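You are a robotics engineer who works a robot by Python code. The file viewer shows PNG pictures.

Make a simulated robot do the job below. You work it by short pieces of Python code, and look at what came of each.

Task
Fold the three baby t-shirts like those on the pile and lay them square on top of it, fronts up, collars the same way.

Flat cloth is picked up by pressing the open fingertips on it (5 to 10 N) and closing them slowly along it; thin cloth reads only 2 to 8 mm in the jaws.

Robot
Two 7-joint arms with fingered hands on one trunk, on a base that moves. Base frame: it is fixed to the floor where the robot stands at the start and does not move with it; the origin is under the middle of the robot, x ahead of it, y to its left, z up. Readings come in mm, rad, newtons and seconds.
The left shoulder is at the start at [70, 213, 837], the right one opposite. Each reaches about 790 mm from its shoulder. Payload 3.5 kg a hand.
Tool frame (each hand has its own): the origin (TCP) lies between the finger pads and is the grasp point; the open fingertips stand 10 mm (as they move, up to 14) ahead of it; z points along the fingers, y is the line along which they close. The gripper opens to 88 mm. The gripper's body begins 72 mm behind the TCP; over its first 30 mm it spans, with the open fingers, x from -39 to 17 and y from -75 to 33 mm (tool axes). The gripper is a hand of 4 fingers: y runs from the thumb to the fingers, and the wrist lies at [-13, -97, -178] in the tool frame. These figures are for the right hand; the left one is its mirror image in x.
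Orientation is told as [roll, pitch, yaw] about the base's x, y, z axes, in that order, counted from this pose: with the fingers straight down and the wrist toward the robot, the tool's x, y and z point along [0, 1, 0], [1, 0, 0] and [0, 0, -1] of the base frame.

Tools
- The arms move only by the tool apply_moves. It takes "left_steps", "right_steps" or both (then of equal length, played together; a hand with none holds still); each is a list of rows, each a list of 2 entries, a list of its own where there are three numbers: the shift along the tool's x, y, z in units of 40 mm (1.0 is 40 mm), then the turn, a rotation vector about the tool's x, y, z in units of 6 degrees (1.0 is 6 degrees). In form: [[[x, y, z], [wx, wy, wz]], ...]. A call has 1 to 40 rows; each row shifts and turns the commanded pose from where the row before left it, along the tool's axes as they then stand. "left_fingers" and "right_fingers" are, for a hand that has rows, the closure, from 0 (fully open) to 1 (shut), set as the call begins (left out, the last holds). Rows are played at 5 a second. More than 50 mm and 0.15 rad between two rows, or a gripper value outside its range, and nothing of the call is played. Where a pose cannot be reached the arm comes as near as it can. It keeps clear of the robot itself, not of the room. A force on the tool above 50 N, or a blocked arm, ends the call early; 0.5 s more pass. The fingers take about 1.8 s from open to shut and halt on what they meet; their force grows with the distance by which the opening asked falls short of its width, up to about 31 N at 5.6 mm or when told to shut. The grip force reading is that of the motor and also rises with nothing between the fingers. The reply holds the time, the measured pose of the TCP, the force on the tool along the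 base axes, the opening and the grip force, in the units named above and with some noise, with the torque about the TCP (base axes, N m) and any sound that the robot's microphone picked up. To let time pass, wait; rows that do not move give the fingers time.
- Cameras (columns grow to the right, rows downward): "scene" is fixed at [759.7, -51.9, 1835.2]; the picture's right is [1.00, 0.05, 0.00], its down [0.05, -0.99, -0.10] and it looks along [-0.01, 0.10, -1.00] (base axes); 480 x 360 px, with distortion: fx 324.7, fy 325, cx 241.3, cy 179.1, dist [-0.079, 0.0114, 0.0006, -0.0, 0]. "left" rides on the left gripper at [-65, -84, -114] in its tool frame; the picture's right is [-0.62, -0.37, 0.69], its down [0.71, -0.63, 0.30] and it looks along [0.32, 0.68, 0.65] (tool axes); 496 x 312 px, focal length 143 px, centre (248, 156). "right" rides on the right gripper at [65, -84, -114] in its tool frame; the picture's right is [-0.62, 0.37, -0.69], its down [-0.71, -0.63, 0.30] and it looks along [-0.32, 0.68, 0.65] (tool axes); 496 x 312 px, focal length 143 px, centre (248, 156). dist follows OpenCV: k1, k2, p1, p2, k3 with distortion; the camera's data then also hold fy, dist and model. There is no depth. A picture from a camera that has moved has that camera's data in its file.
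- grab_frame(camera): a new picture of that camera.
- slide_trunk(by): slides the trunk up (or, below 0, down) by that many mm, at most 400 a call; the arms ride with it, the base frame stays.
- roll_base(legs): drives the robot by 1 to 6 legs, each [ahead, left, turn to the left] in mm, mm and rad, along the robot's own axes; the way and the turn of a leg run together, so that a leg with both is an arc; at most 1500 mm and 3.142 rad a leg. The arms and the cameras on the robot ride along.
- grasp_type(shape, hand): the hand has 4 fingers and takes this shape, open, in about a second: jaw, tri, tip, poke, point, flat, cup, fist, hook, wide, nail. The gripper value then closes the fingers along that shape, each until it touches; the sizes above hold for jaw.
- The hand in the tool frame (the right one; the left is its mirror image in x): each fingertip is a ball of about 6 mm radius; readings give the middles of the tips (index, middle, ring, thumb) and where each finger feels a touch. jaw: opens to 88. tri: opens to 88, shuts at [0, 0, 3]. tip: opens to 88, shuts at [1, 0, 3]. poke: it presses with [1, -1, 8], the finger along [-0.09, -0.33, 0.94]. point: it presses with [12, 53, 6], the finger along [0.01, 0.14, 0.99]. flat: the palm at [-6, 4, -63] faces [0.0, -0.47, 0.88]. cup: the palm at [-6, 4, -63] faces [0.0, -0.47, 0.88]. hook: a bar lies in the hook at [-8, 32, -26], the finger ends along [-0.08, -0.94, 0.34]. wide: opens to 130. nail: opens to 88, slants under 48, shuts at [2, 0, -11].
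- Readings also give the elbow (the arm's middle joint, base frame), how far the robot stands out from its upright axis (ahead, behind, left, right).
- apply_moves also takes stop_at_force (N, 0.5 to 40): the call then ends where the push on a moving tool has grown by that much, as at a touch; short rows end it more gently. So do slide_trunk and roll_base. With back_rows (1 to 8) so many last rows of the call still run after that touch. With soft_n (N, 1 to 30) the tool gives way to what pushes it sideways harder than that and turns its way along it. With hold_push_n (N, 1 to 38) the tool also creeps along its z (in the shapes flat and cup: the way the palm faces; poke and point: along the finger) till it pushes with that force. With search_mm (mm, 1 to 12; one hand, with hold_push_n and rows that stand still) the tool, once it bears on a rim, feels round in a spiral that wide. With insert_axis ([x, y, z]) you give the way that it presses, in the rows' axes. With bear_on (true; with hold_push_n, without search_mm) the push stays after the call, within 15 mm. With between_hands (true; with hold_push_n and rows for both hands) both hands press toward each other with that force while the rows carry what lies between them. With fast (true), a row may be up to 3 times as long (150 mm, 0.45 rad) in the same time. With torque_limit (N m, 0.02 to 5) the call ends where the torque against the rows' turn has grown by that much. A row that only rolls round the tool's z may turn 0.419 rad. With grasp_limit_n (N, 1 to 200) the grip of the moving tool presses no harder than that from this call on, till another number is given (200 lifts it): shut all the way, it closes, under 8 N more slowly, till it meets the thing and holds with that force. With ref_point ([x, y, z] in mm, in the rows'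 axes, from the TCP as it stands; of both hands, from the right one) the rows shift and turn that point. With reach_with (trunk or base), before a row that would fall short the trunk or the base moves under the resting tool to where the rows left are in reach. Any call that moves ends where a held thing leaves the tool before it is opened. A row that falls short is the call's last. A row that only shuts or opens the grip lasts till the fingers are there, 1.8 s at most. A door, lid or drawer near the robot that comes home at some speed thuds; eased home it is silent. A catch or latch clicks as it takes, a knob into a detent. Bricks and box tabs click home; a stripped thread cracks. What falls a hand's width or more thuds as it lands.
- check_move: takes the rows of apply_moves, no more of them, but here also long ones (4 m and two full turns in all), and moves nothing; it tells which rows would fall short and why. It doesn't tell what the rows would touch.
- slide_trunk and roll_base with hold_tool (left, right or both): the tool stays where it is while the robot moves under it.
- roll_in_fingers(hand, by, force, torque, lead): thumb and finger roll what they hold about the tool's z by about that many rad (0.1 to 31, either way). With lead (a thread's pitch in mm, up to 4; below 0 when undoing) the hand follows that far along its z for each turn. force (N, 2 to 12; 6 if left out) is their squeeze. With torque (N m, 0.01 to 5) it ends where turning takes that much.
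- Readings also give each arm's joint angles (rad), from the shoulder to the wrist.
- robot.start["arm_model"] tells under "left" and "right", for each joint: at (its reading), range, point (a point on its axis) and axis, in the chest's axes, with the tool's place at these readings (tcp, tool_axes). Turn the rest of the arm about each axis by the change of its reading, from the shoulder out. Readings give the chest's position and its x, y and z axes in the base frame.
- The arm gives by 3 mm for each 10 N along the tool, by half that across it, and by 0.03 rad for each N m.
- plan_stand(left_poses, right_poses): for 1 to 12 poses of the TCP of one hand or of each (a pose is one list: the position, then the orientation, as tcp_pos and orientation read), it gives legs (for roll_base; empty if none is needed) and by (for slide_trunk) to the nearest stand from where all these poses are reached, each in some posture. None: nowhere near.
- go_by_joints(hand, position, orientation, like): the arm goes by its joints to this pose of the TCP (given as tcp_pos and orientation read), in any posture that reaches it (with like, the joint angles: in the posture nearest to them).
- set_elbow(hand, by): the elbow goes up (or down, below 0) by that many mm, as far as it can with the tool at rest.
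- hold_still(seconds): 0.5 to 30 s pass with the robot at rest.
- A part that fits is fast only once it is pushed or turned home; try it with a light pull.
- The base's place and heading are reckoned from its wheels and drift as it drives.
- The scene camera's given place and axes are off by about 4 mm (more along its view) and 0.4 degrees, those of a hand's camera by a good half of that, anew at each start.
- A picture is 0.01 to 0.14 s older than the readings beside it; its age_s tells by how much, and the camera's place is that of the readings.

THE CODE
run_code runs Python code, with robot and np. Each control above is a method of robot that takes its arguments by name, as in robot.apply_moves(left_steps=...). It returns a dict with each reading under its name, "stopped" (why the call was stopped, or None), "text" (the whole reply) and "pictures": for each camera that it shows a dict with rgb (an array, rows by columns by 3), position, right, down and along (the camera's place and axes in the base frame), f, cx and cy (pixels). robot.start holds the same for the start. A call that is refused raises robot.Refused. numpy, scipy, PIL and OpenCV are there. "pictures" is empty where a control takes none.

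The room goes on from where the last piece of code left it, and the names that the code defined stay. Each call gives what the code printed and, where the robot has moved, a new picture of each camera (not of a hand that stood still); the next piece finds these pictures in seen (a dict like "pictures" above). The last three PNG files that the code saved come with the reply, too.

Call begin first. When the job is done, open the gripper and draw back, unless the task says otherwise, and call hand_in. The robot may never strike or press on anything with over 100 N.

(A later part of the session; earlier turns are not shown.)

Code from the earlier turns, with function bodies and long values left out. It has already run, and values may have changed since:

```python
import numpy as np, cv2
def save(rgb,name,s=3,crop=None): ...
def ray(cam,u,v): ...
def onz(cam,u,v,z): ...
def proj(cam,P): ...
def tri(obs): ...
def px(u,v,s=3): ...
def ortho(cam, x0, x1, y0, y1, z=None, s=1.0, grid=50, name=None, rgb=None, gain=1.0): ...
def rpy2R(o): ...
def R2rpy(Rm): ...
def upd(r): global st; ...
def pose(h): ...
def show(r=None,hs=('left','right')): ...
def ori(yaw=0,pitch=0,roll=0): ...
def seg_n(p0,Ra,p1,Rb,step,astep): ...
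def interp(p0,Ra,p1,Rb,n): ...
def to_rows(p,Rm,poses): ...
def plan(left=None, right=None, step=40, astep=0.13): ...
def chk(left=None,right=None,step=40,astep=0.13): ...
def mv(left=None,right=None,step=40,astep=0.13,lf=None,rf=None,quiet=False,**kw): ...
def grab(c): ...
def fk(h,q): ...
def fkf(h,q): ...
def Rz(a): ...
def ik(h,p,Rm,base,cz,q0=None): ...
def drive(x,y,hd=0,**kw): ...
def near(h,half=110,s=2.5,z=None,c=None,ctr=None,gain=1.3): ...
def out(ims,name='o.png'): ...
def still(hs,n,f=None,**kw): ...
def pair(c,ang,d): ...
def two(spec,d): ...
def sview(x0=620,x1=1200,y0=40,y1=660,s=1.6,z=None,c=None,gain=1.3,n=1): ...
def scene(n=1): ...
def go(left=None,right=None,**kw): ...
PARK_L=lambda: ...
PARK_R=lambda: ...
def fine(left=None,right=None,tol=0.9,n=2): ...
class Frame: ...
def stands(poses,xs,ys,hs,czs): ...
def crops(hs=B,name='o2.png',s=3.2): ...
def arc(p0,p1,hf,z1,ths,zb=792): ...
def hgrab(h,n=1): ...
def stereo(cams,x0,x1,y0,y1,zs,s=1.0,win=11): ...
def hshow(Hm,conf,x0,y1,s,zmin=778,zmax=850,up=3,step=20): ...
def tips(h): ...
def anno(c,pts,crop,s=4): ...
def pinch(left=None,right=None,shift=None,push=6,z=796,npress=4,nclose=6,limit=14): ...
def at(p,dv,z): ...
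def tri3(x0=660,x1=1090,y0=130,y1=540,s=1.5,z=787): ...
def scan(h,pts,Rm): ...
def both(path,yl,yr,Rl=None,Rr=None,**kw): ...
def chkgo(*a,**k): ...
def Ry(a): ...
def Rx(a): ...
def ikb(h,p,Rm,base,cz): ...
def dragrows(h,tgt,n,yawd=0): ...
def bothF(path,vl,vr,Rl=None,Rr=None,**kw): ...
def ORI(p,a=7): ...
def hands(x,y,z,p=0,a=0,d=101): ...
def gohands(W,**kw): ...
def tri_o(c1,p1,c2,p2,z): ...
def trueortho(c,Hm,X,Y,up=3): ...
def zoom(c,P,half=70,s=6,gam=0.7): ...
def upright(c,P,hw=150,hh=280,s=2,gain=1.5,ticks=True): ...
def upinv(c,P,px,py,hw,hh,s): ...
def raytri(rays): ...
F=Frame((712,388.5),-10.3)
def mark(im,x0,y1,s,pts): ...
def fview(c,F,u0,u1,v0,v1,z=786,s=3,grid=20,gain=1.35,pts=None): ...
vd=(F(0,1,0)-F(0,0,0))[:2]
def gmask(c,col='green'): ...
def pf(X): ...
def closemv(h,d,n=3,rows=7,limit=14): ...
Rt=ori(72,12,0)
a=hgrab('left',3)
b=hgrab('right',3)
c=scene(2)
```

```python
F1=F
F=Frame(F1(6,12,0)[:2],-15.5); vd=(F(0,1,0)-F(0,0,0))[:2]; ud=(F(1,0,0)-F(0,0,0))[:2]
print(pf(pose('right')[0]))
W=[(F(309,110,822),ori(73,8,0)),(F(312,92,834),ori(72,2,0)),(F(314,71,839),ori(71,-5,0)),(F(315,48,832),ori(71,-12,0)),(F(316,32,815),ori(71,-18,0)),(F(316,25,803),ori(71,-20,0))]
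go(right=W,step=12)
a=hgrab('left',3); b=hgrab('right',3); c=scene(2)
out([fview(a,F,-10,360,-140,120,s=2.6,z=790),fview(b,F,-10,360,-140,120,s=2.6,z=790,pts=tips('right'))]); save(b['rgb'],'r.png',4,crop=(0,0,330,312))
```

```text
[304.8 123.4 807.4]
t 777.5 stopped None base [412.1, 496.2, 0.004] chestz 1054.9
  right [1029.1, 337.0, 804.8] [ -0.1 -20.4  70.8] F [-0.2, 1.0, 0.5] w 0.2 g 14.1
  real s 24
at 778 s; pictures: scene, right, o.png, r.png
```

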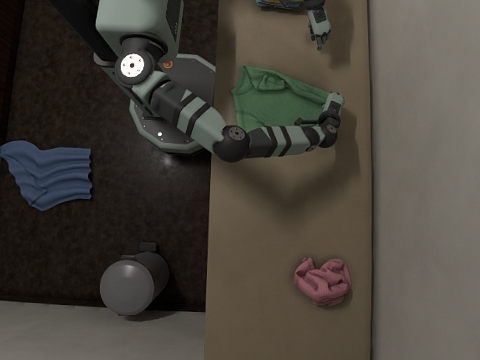

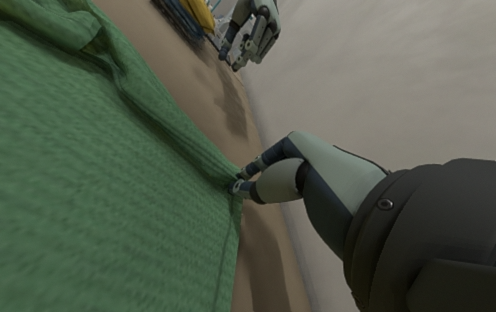

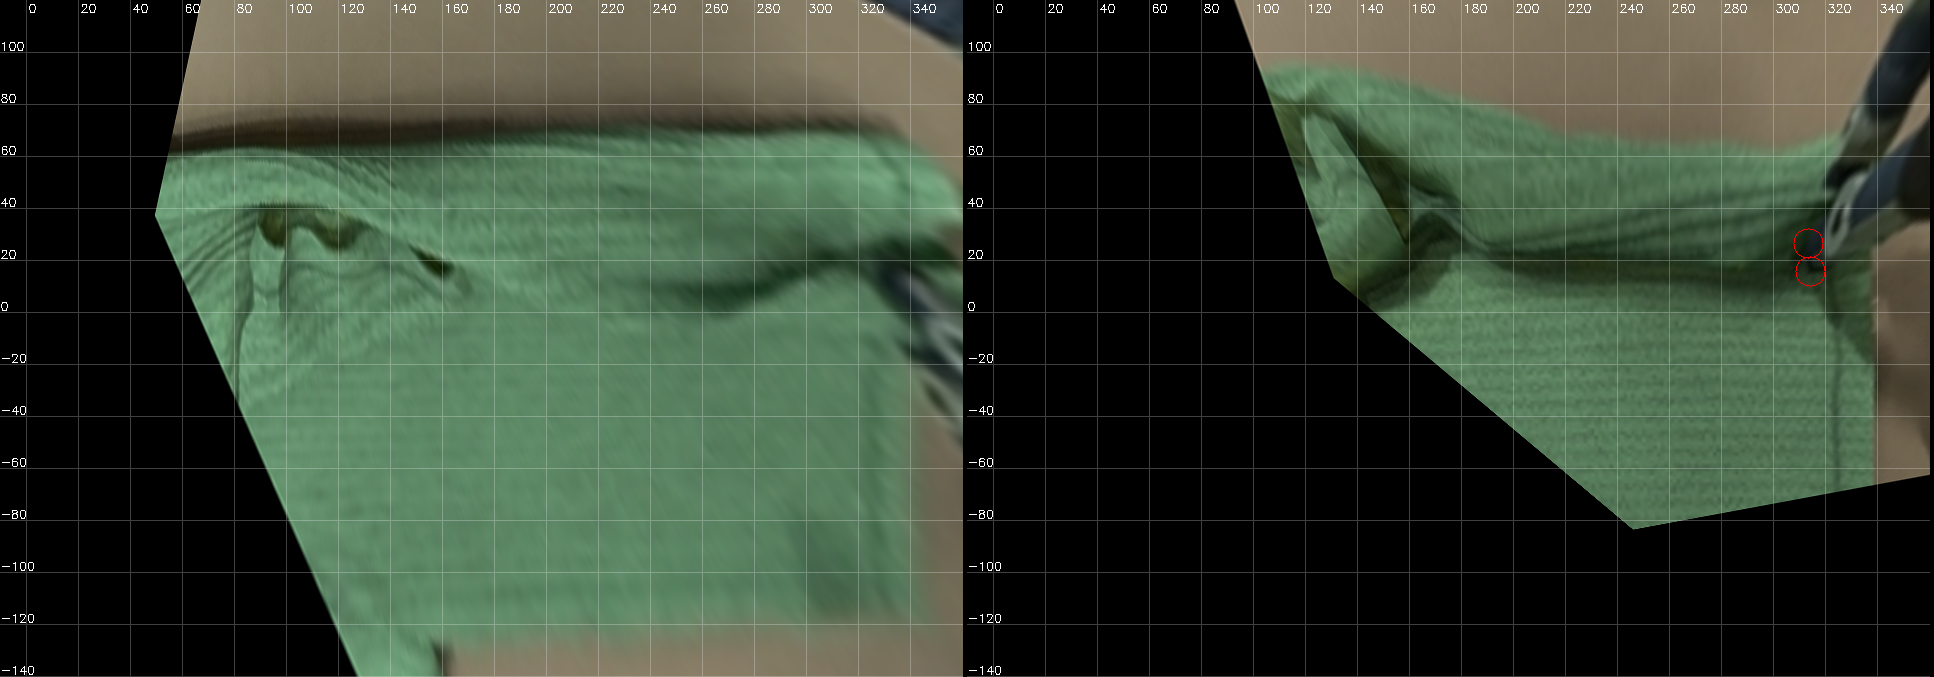

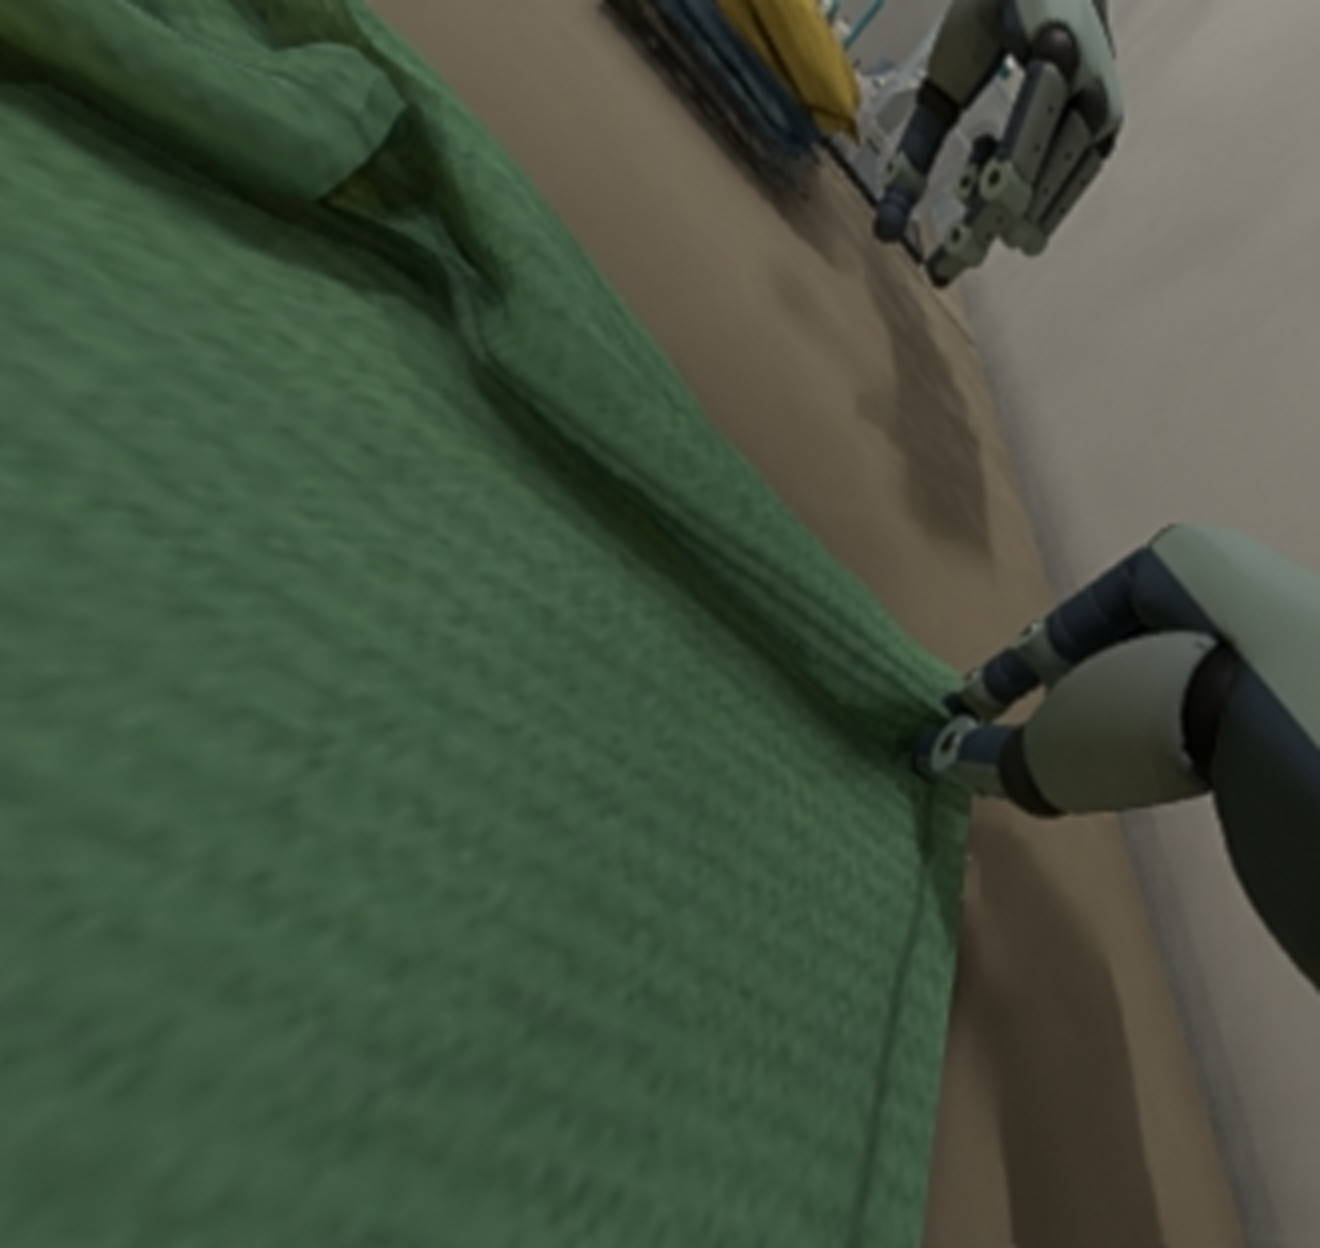

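```python
still(('right',),6,f=0.76)
go(right=[(F(316,15,808),ori(71,-18,0)),(F(316,0,822),ori(71,-10,0)),(F(300,-30,870),ori(71,0,0))],step=10)
go(left=[(F(180,130,880),ori(-100,5,0))],right=[(F(200,-110,900),ori(70,5,0))])
a=hgrab('left',3); b=hgrab('right',3); c=scene(2)
out([fview(a,F,-10,360,-140,120,s=2.6,z=790),fview(b,F,-10,360,-140,120,s=2.6,z=790)]); save(b['rgb'],'r.png',5,crop=(60,0,330,200)); save(a['rgb'],'l.png',5,crop=(180,20,450,220))
```

```text
t 782.0 stopped None base [412.1, 496.2, 0.004] chestz 1055.3
  right [1002.1, 291.5, 868.8] [-0.2 -0.1 71.1] F [-1.0, -0.8, -0.1] w 22.8 g 0.0
  real s 7
t 783.7 stopped None base [412.1, 496.2, 0.005] chestz 1058.8
  left [927.8, 477.8, 881.7] [  0.    5.2 -99.6] F [-0.4, 0.5, 0.2] w 31.9 g 0.1
  right [884.0, 239.4, 901.2] [ 0.1  5.2 70.1] F [0.9, -0.7, -0.2] w 22.8 g 0.1
  real s 3
at 784 s; pictures: scene, right, left, o.png, r.png, l.png
```

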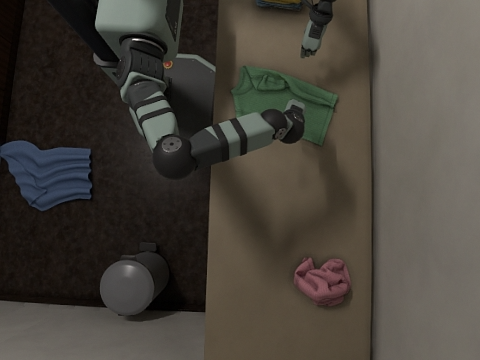

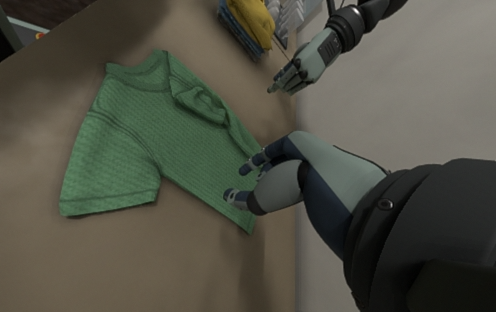

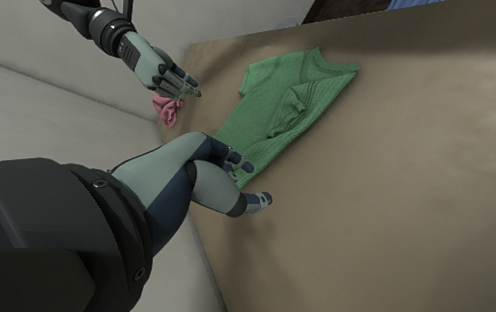

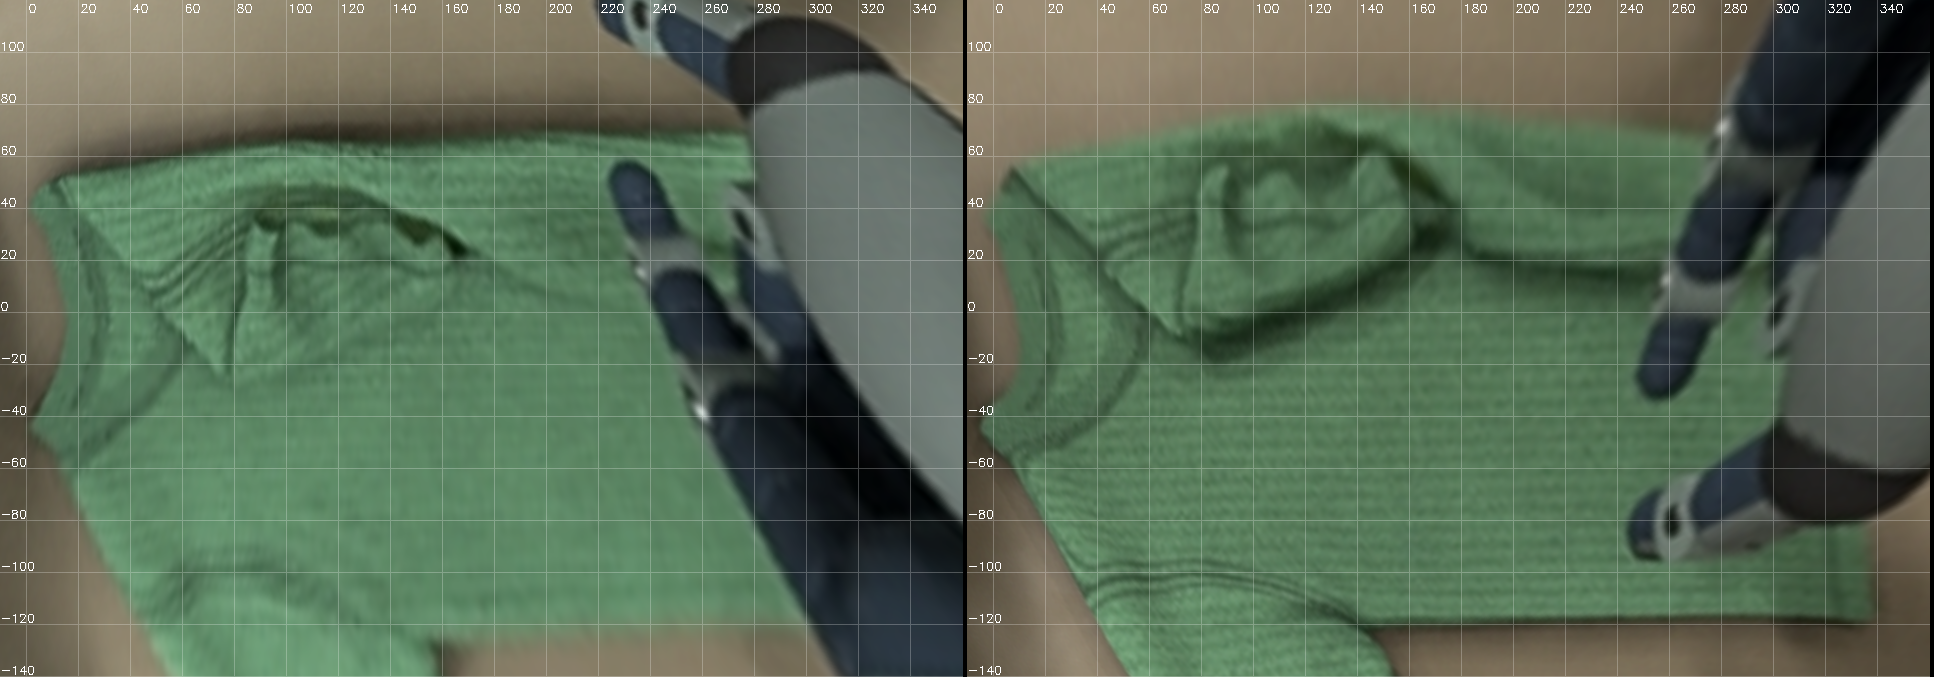

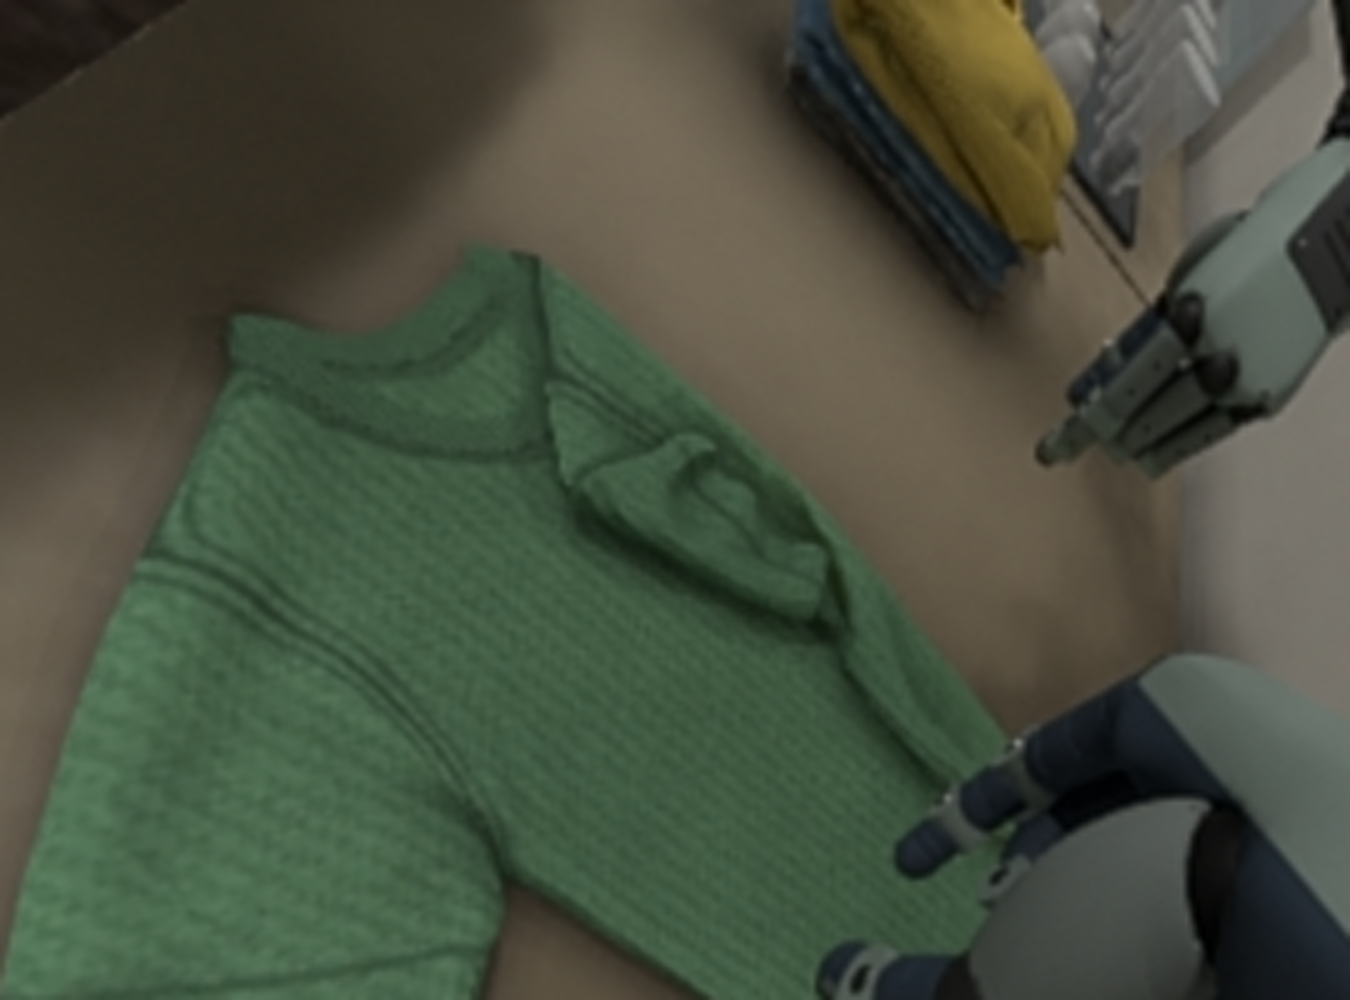

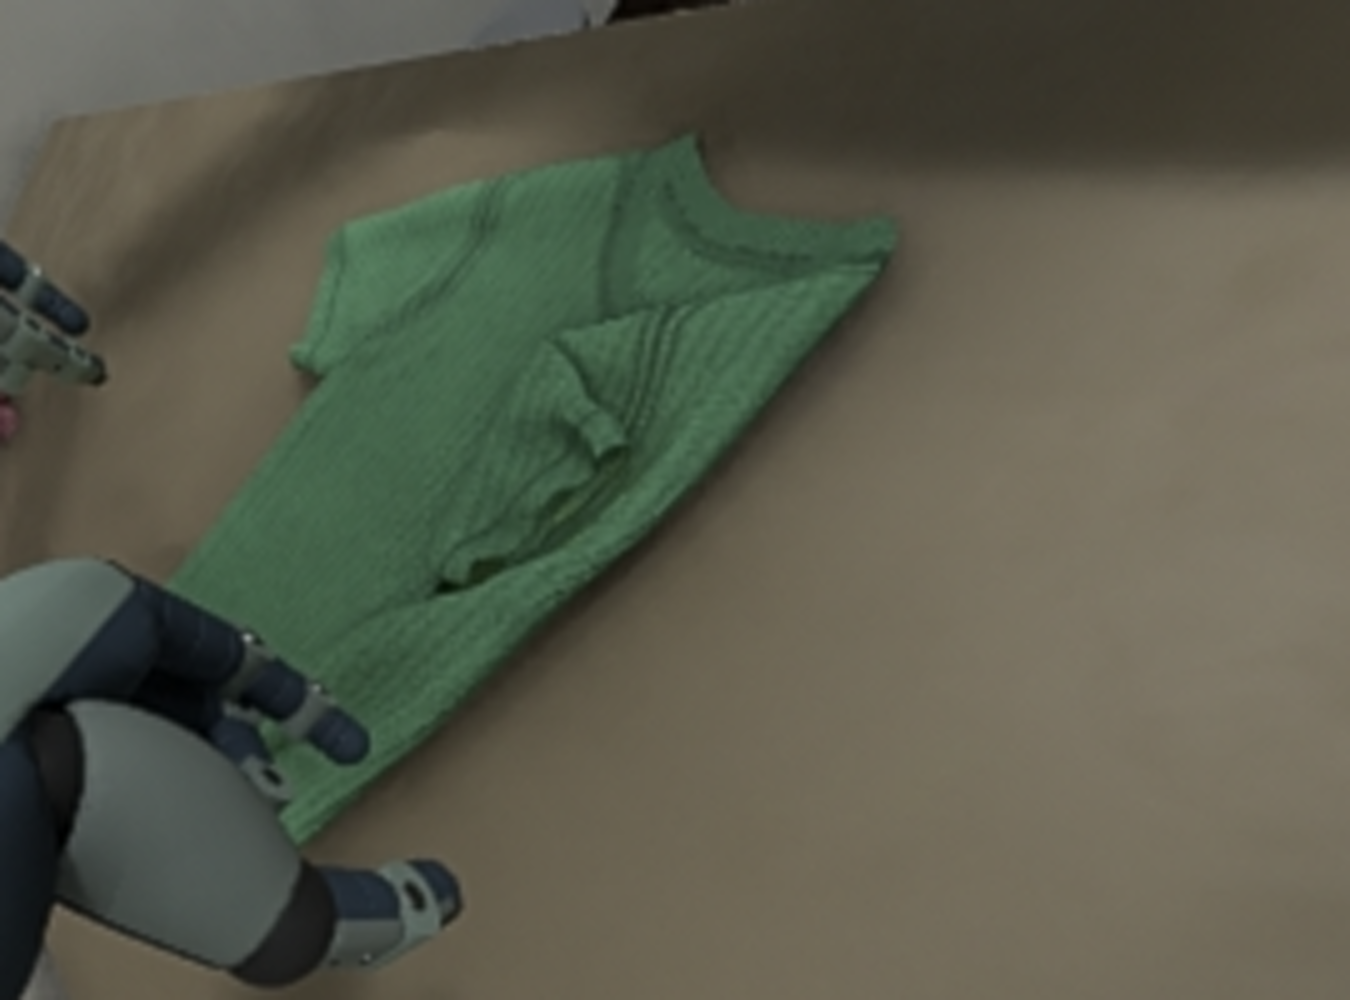

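```python
Rc=ori(-22,0,-10)
print(chk(left=[(F(130,80,880),ori(-60,0,-5)),(F(88,38,835),Rc),(F(88,38,800),Rc),(F(92,85,920),Rc),(F(92,-60,803),Rc)])['text'][:300])
go(left=[(F(130,80,880),ori(-60,0,-5)),(F(88,45,840),Rc)],lf=0.74)
a2=hgrab('left',3)
for c_ in (a,a2,b): c_['mask']=gmask(c_)
Pc=F(90,40,800)
out([upright(a,Pc,50,35,6),upright(b,Pc,50,35,6),upright(a2,Pc,50,35,6)])
out([fview(a2,F,20,200,-40,100,s=6,z=800,pts=tips('left'))],'f.png')
```

```text
every row is in reach
left fingertips at the last pose, as now bent (base frame): [[813.0, 308.0, 801.0], [796.0, 330.0, 842.0], [798.0, 346.0, 846.0], [773.0, 324.0, 801.0]]
t 787.0 stopped None base [412.1, 496.2, 0.004] chestz 1056.5
  left [817.8, 418.9, 840.6] [-10.2  -0.2 -22.1] F [-0.1, -0.8, 0.2] w 20.9 g 0.1
  real s 6
at 787 s; pictures: scene, left, o.png, f.png
```

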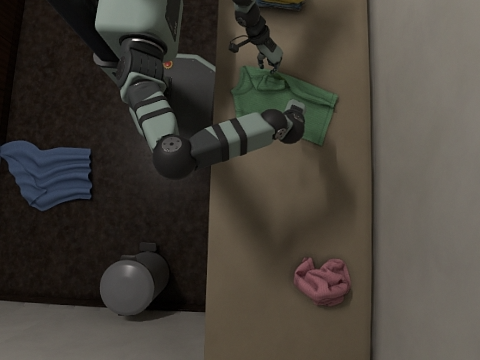

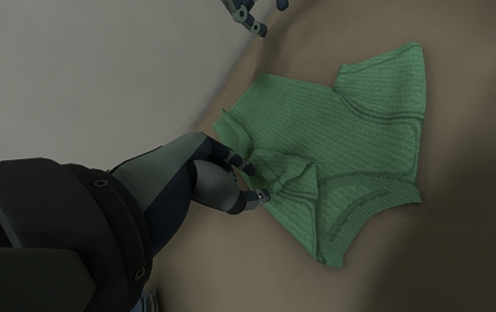

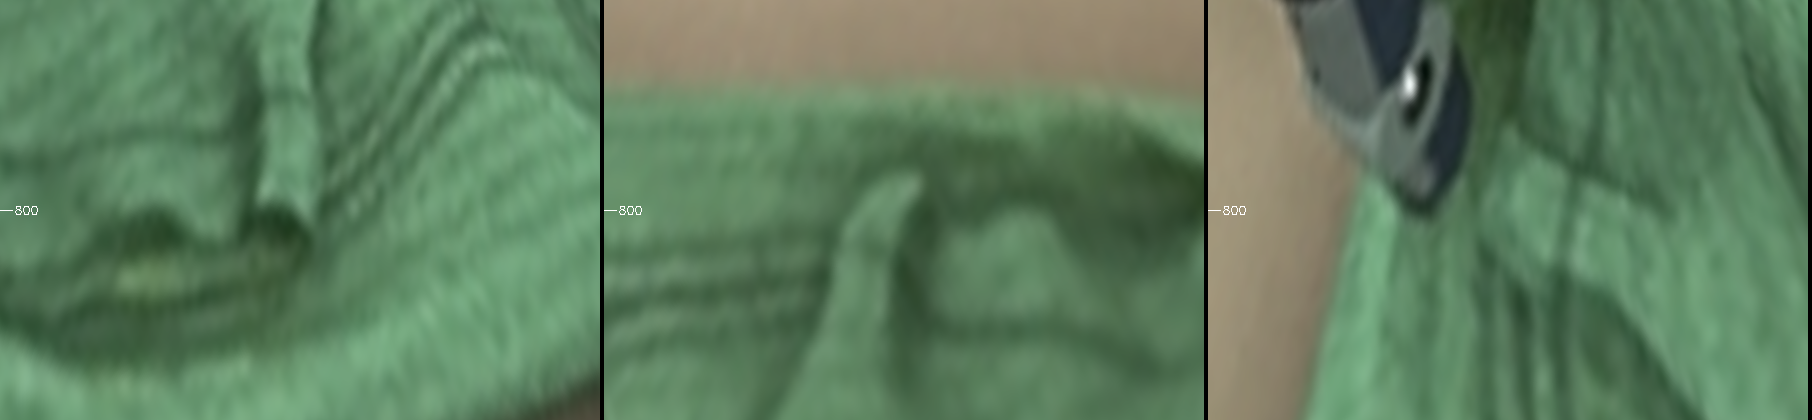

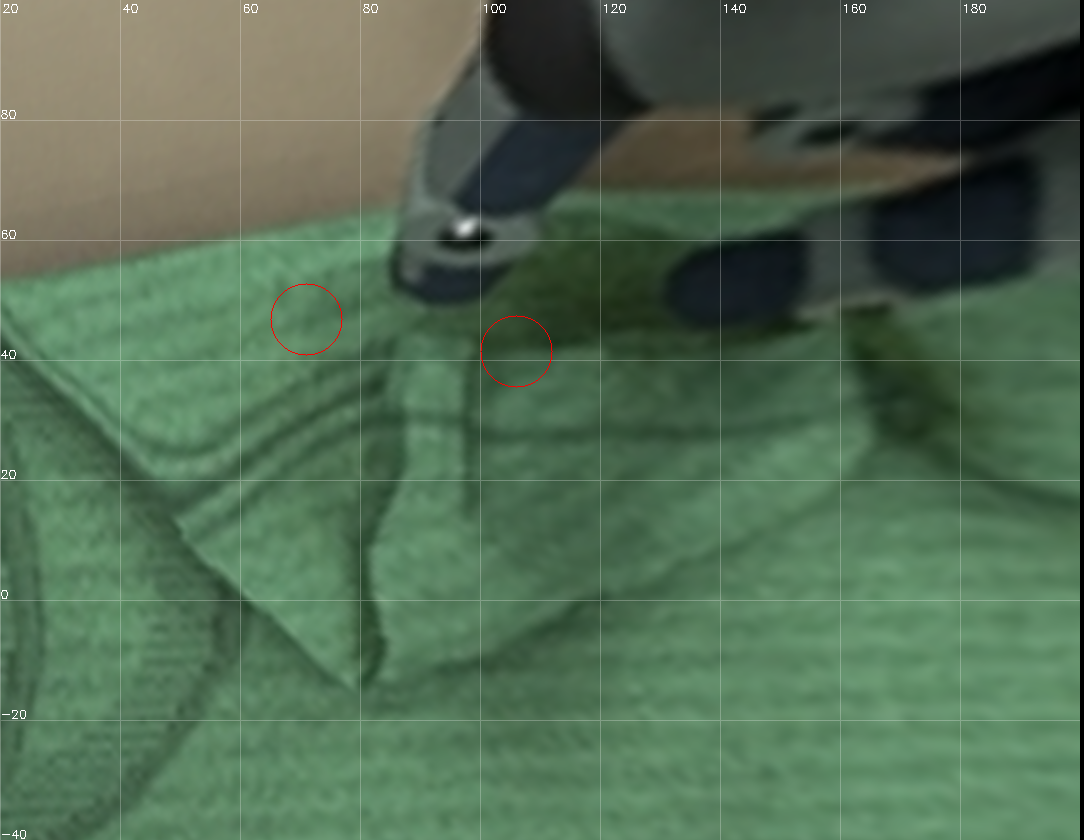

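```python
Rc=ori(-17,0,-8)
go(left=[(F(92,34,820),Rc),(F(92,34,799),Rc)],lf=0.78,step=10)
print([pf(np.array(q)) for q in tips('left')])
closemv('left',[0,0,-1])
go(left=[(F(92,40,835),Rc)],step=12)
a=hgrab('left',3); b=hgrab('right',3)
save(b['rgb'],'r.png',6,crop=(110,20,300,160)); save(a['rgb'],'l.png',5,crop=(180,80,450,300))
```

```text
t 788.5 stopped None base [412.1, 496.2, 0.004] chestz 1056.5
  left [817.8, 408.1, 798.5] [ -8.3   0.2 -17.2] F [0.5, 0.6, 1.1] w 19.0 g 0.0
  real s 10
[array([107.3,  33.7, 794.7]), array([ 75.3,  35.2, 795.5])]
t 790.4 stopped None base [412.1, 496.2, 0.004] chestz 1056.5
  left [817.9, 407.1, 798.3] [ -8.3   0.2 -17.2] F [-1.0, 0.0, -0.4] w 0.0 g 13.9
[[-1.6, 2.6, 3.3], [1.4, -8.8, 3.8]]
t 791.8 stopped None base [412.1, 496.2, 0.004] chestz 1056.7
  left [818.0, 411.9, 833.2] [ -7.4   0.1 -16.6] F [0.4, -0.5, -0.7] w 0.0 g 13.8
  real s 15
at 792 s; pictures: scene, left, r.png, l.png
```

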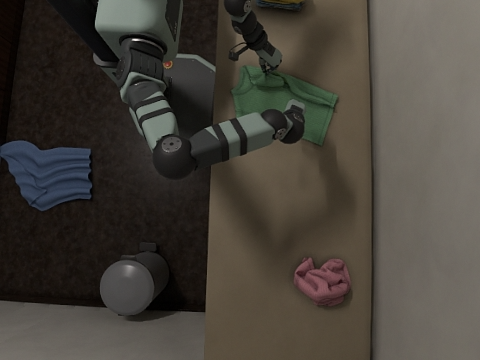

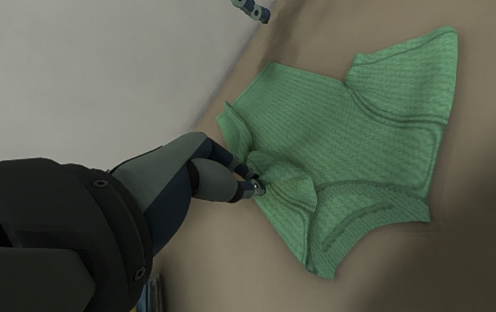

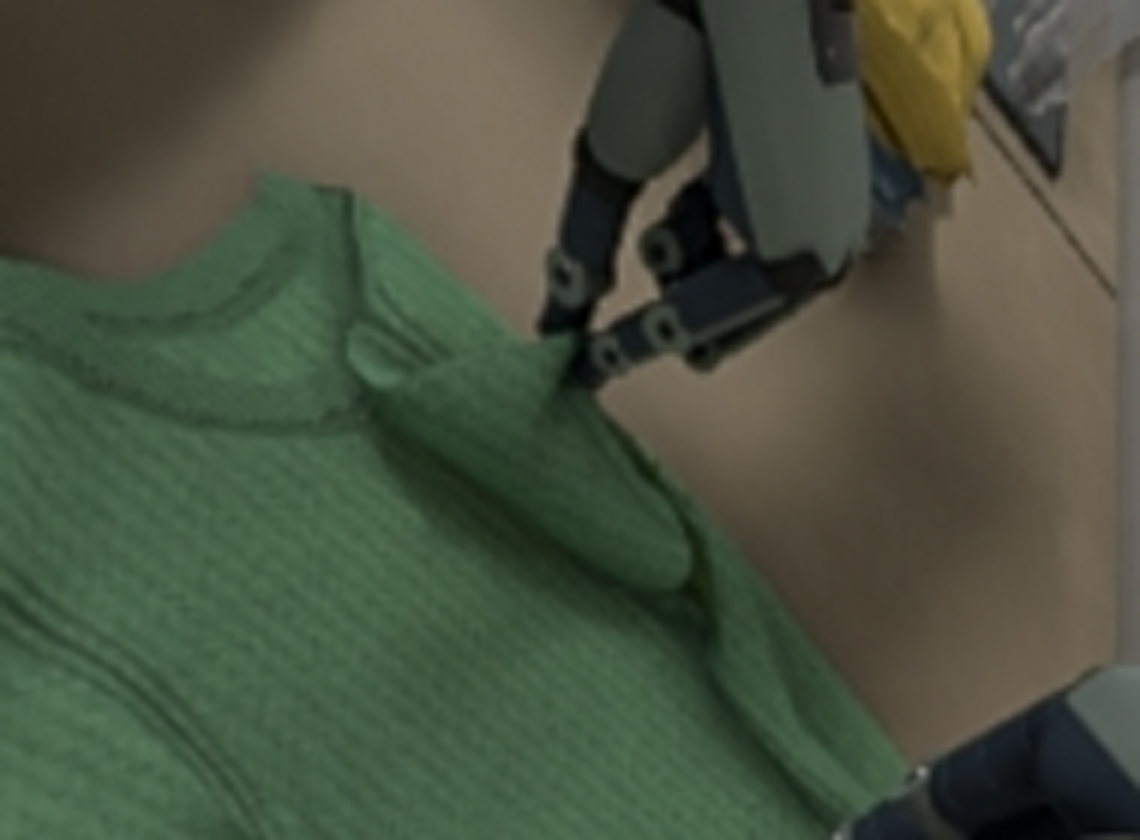

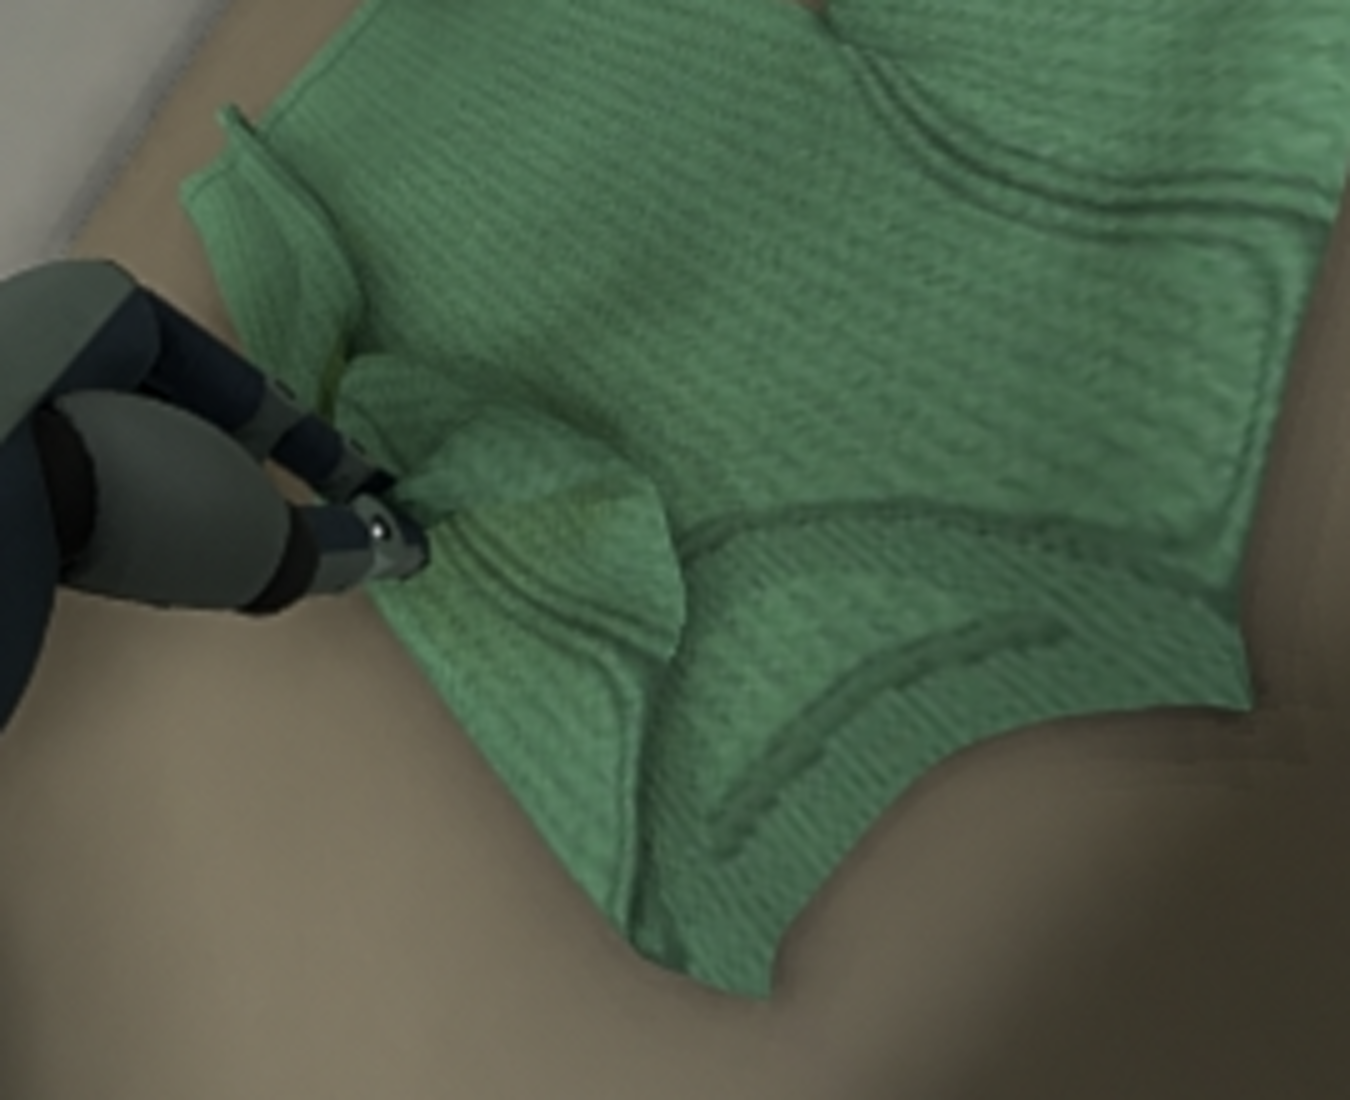

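```python
go(left=[(F(90,65,875),Rc),(F(89,105,895),Rc),(F(88,145,880),Rc)],step=14)
a=hgrab('left',3); b=hgrab('right',3)
save(b['rgb'],'r.png',5,crop=(60,0,330,200)); save(a['rgb'],'l.png',5,crop=(180,60,450,300))
```

```text
t 794.7 stopped None base [412.1, 496.2, 0.004] chestz 1056.6
  left [844.2, 517.6, 878.7] [ -8.   -0.1 -17.2] F [-0.6, 0.2, -0.3] w 0.0 g 14.1
  real s 20
at 795 s; pictures: scene, left, r.png, l.png
```

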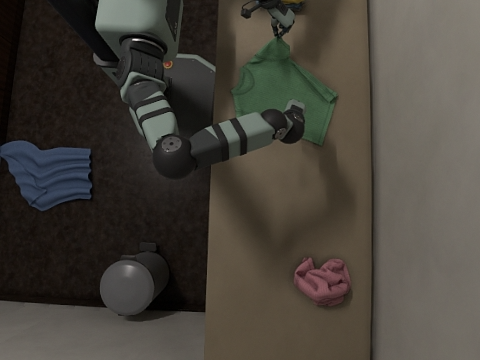

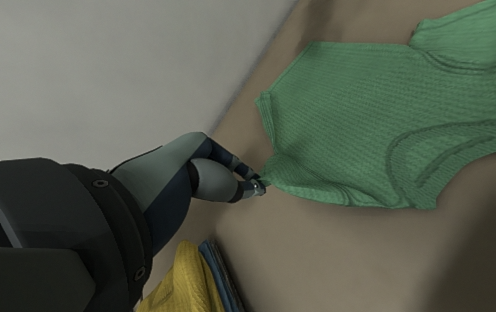

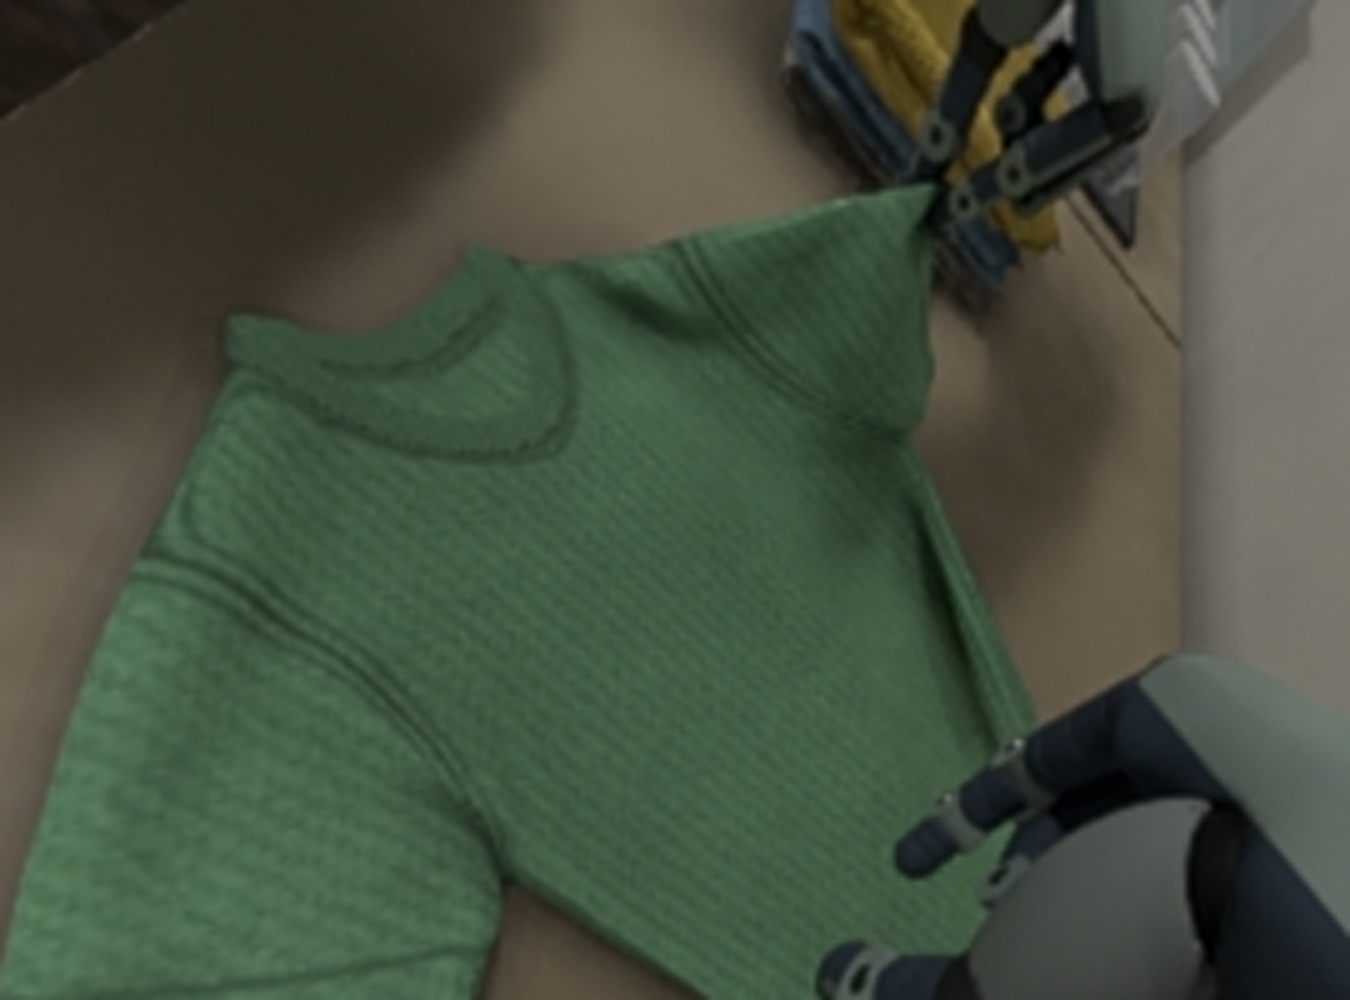

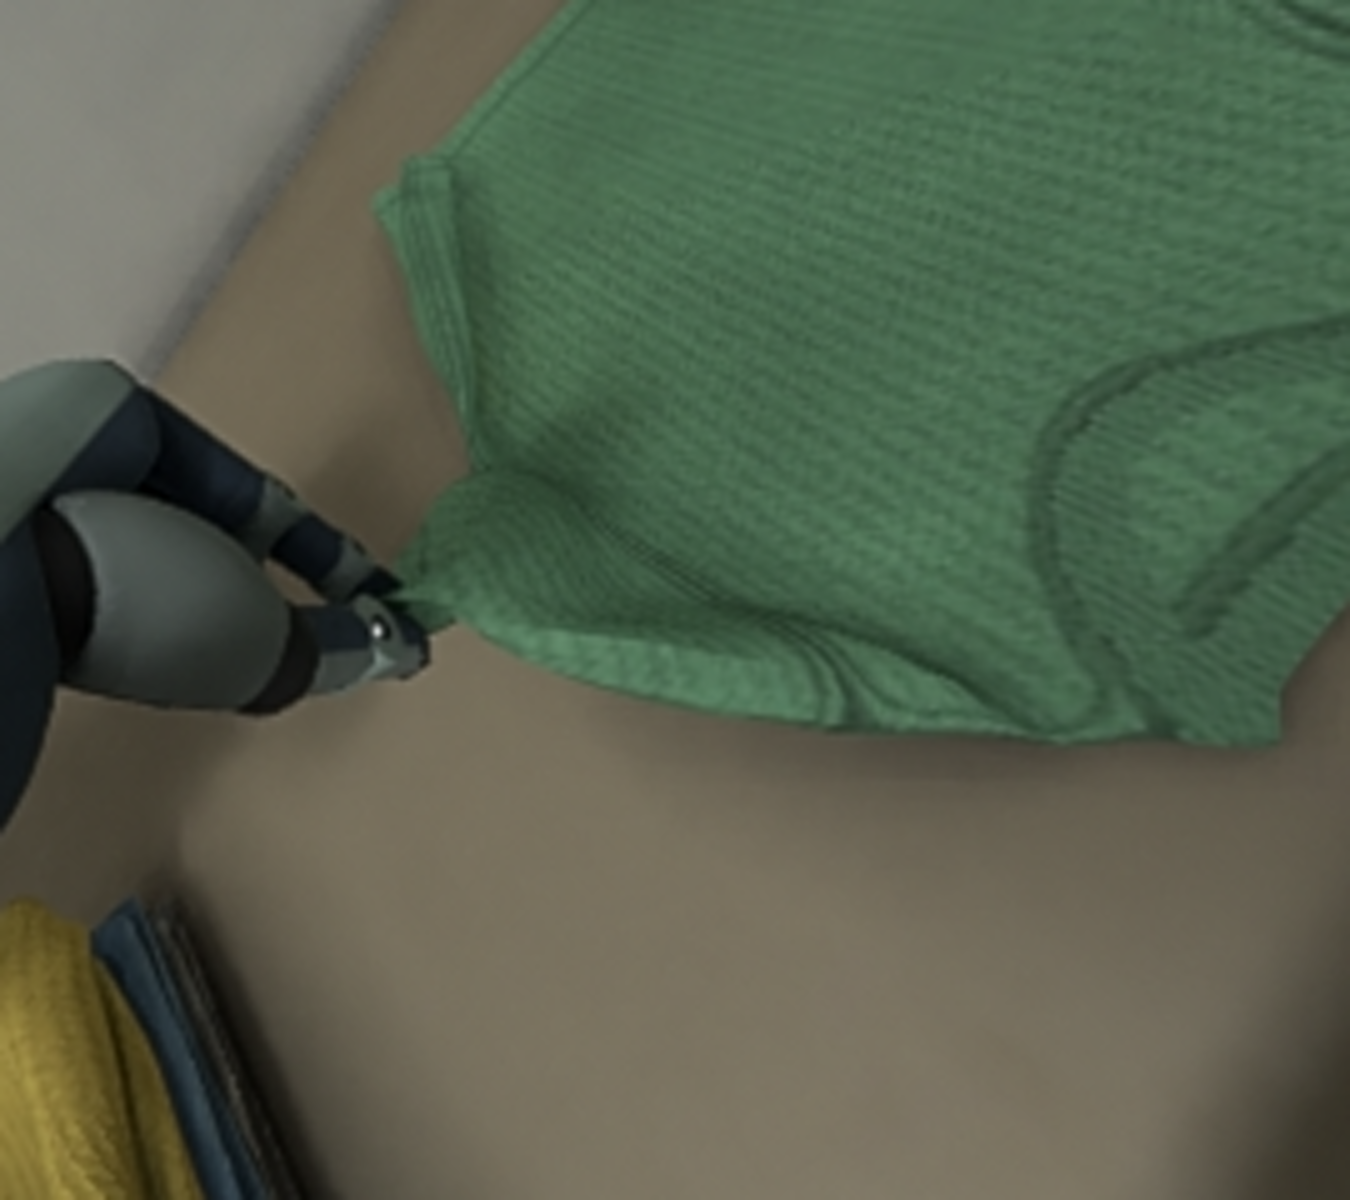

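```python
R_=lambda r: ori(-17,0,r)
go(left=[(F(88,105,895),R_(-5)),(F(88,71,900),R_(0)),(F(88,25,889),R_(5)),(F(88,-15,862),R_(10)),(F(88,-36,830),R_(14)),(F(88,-44,808),R_(16))],step=14)
a=hgrab('left',3); b=hgrab('right',3); c=scene(2)
out([fview(a,F,-10,360,-140,120,s=2.6,z=790),fview(b,F,-10,360,-140,120,s=2.6,z=790)]); save(b['rgb'],'r.png',5,crop=(60,0,330,200)); save(a['rgb'],'l.png',5,crop=(130,60,450,312))
```

```text
NOT MOVED: left hand would fall short: row 7, 8, 9 (row 7: the arm would meet the robot's body; short by 12.0 mm and 0.017 rad; another posture of the arm reaches the last pose; with reach_with the robot looks for a place from which the rows are in reach)
left fingertips at the last pose, as now bent (base frame): [[795.0, 330.0, 807.0], [789.0, 326.0, 859.0], [791.0, 338.0, 869.0], [785.0, 337.0, 807.0]]
Traceback (most recent call last):
  File "code167", line 3, in <module>
    go(left=[(F(88,105,895),R_(-5)),(F(88,71,900),R_(0)),(F(88,25,889),R_(5)),(F(88,-15,862),R_(10)),(F(88,-36,830),R_(14)),(F(88,-44,808),R_(16))],step=14)
    ~~^^^^^^^^^^^^^^^^^^^^^^^^^^^^^^^^^^^^^^^^^^^^^^^^^^^^^^^^^^^^^^^^^^^^^^^^^^^^^^^^^^^^^^^^^^^^^^^^^^^^^^^^^^^^^^^^^^^^^^^^^^^^^^^^^^^^^^^^^^^^^^^^^^^^^^
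  File "code23", line 3, in go
    def go(left=None,right=None,**kw): return _go(left,right,**kw)
                                              ~~~^^^^^^^^^^^^^^^^^
  File "code18", line 12, in go
    if not c.startswith('every'): print('NOT MOVED:',c); raise RuntimeError('unreachable')
                                                         ^^^^^^^^^^^^^^^^^^^^^^^^^^^^^^^^^
RuntimeError: unreachable
at 795 s; pictures: scene
```

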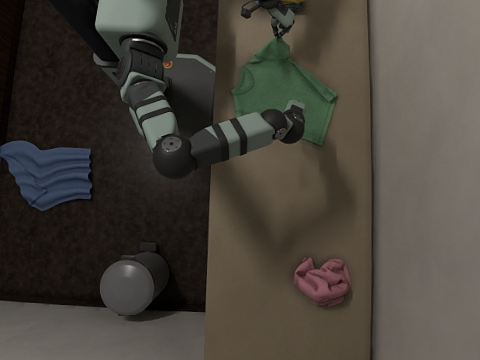

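```python
R_=lambda r: ori(-22,0,r)
go(left=[(F(88,105,895),R_(-8)),(F(88,71,900),R_(-7)),(F(88,25,889),R_(-6)),(F(88,-15,862),R_(-5)),(F(88,-36,830),R_(-5)),(F(88,-44,808),R_(-5))],step=14)
a=hgrab('left',3); b=hgrab('right',3); c=scene(2)
out([fview(a,F,-10,360,-140,120,s=2.6,z=790),fview(b,F,-10,360,-140,120,s=2.6,z=790)]); save(b['rgb'],'r.png',5,crop=(60,0,330,200)); save(a['rgb'],'l.png',5,crop=(130,60,450,312))
```

```text
t 799.7 stopped None base [412.1, 496.2, 0.004] chestz 1056.1
  left [791.8, 330.6, 810.1] [ -5.4   0.1 -22.3] F [-1.0, 0.2, -0.7] w 0.0 g 14.4
  real s 33
at 800 s; pictures: scene, left, o.png, r.png, l.png
```

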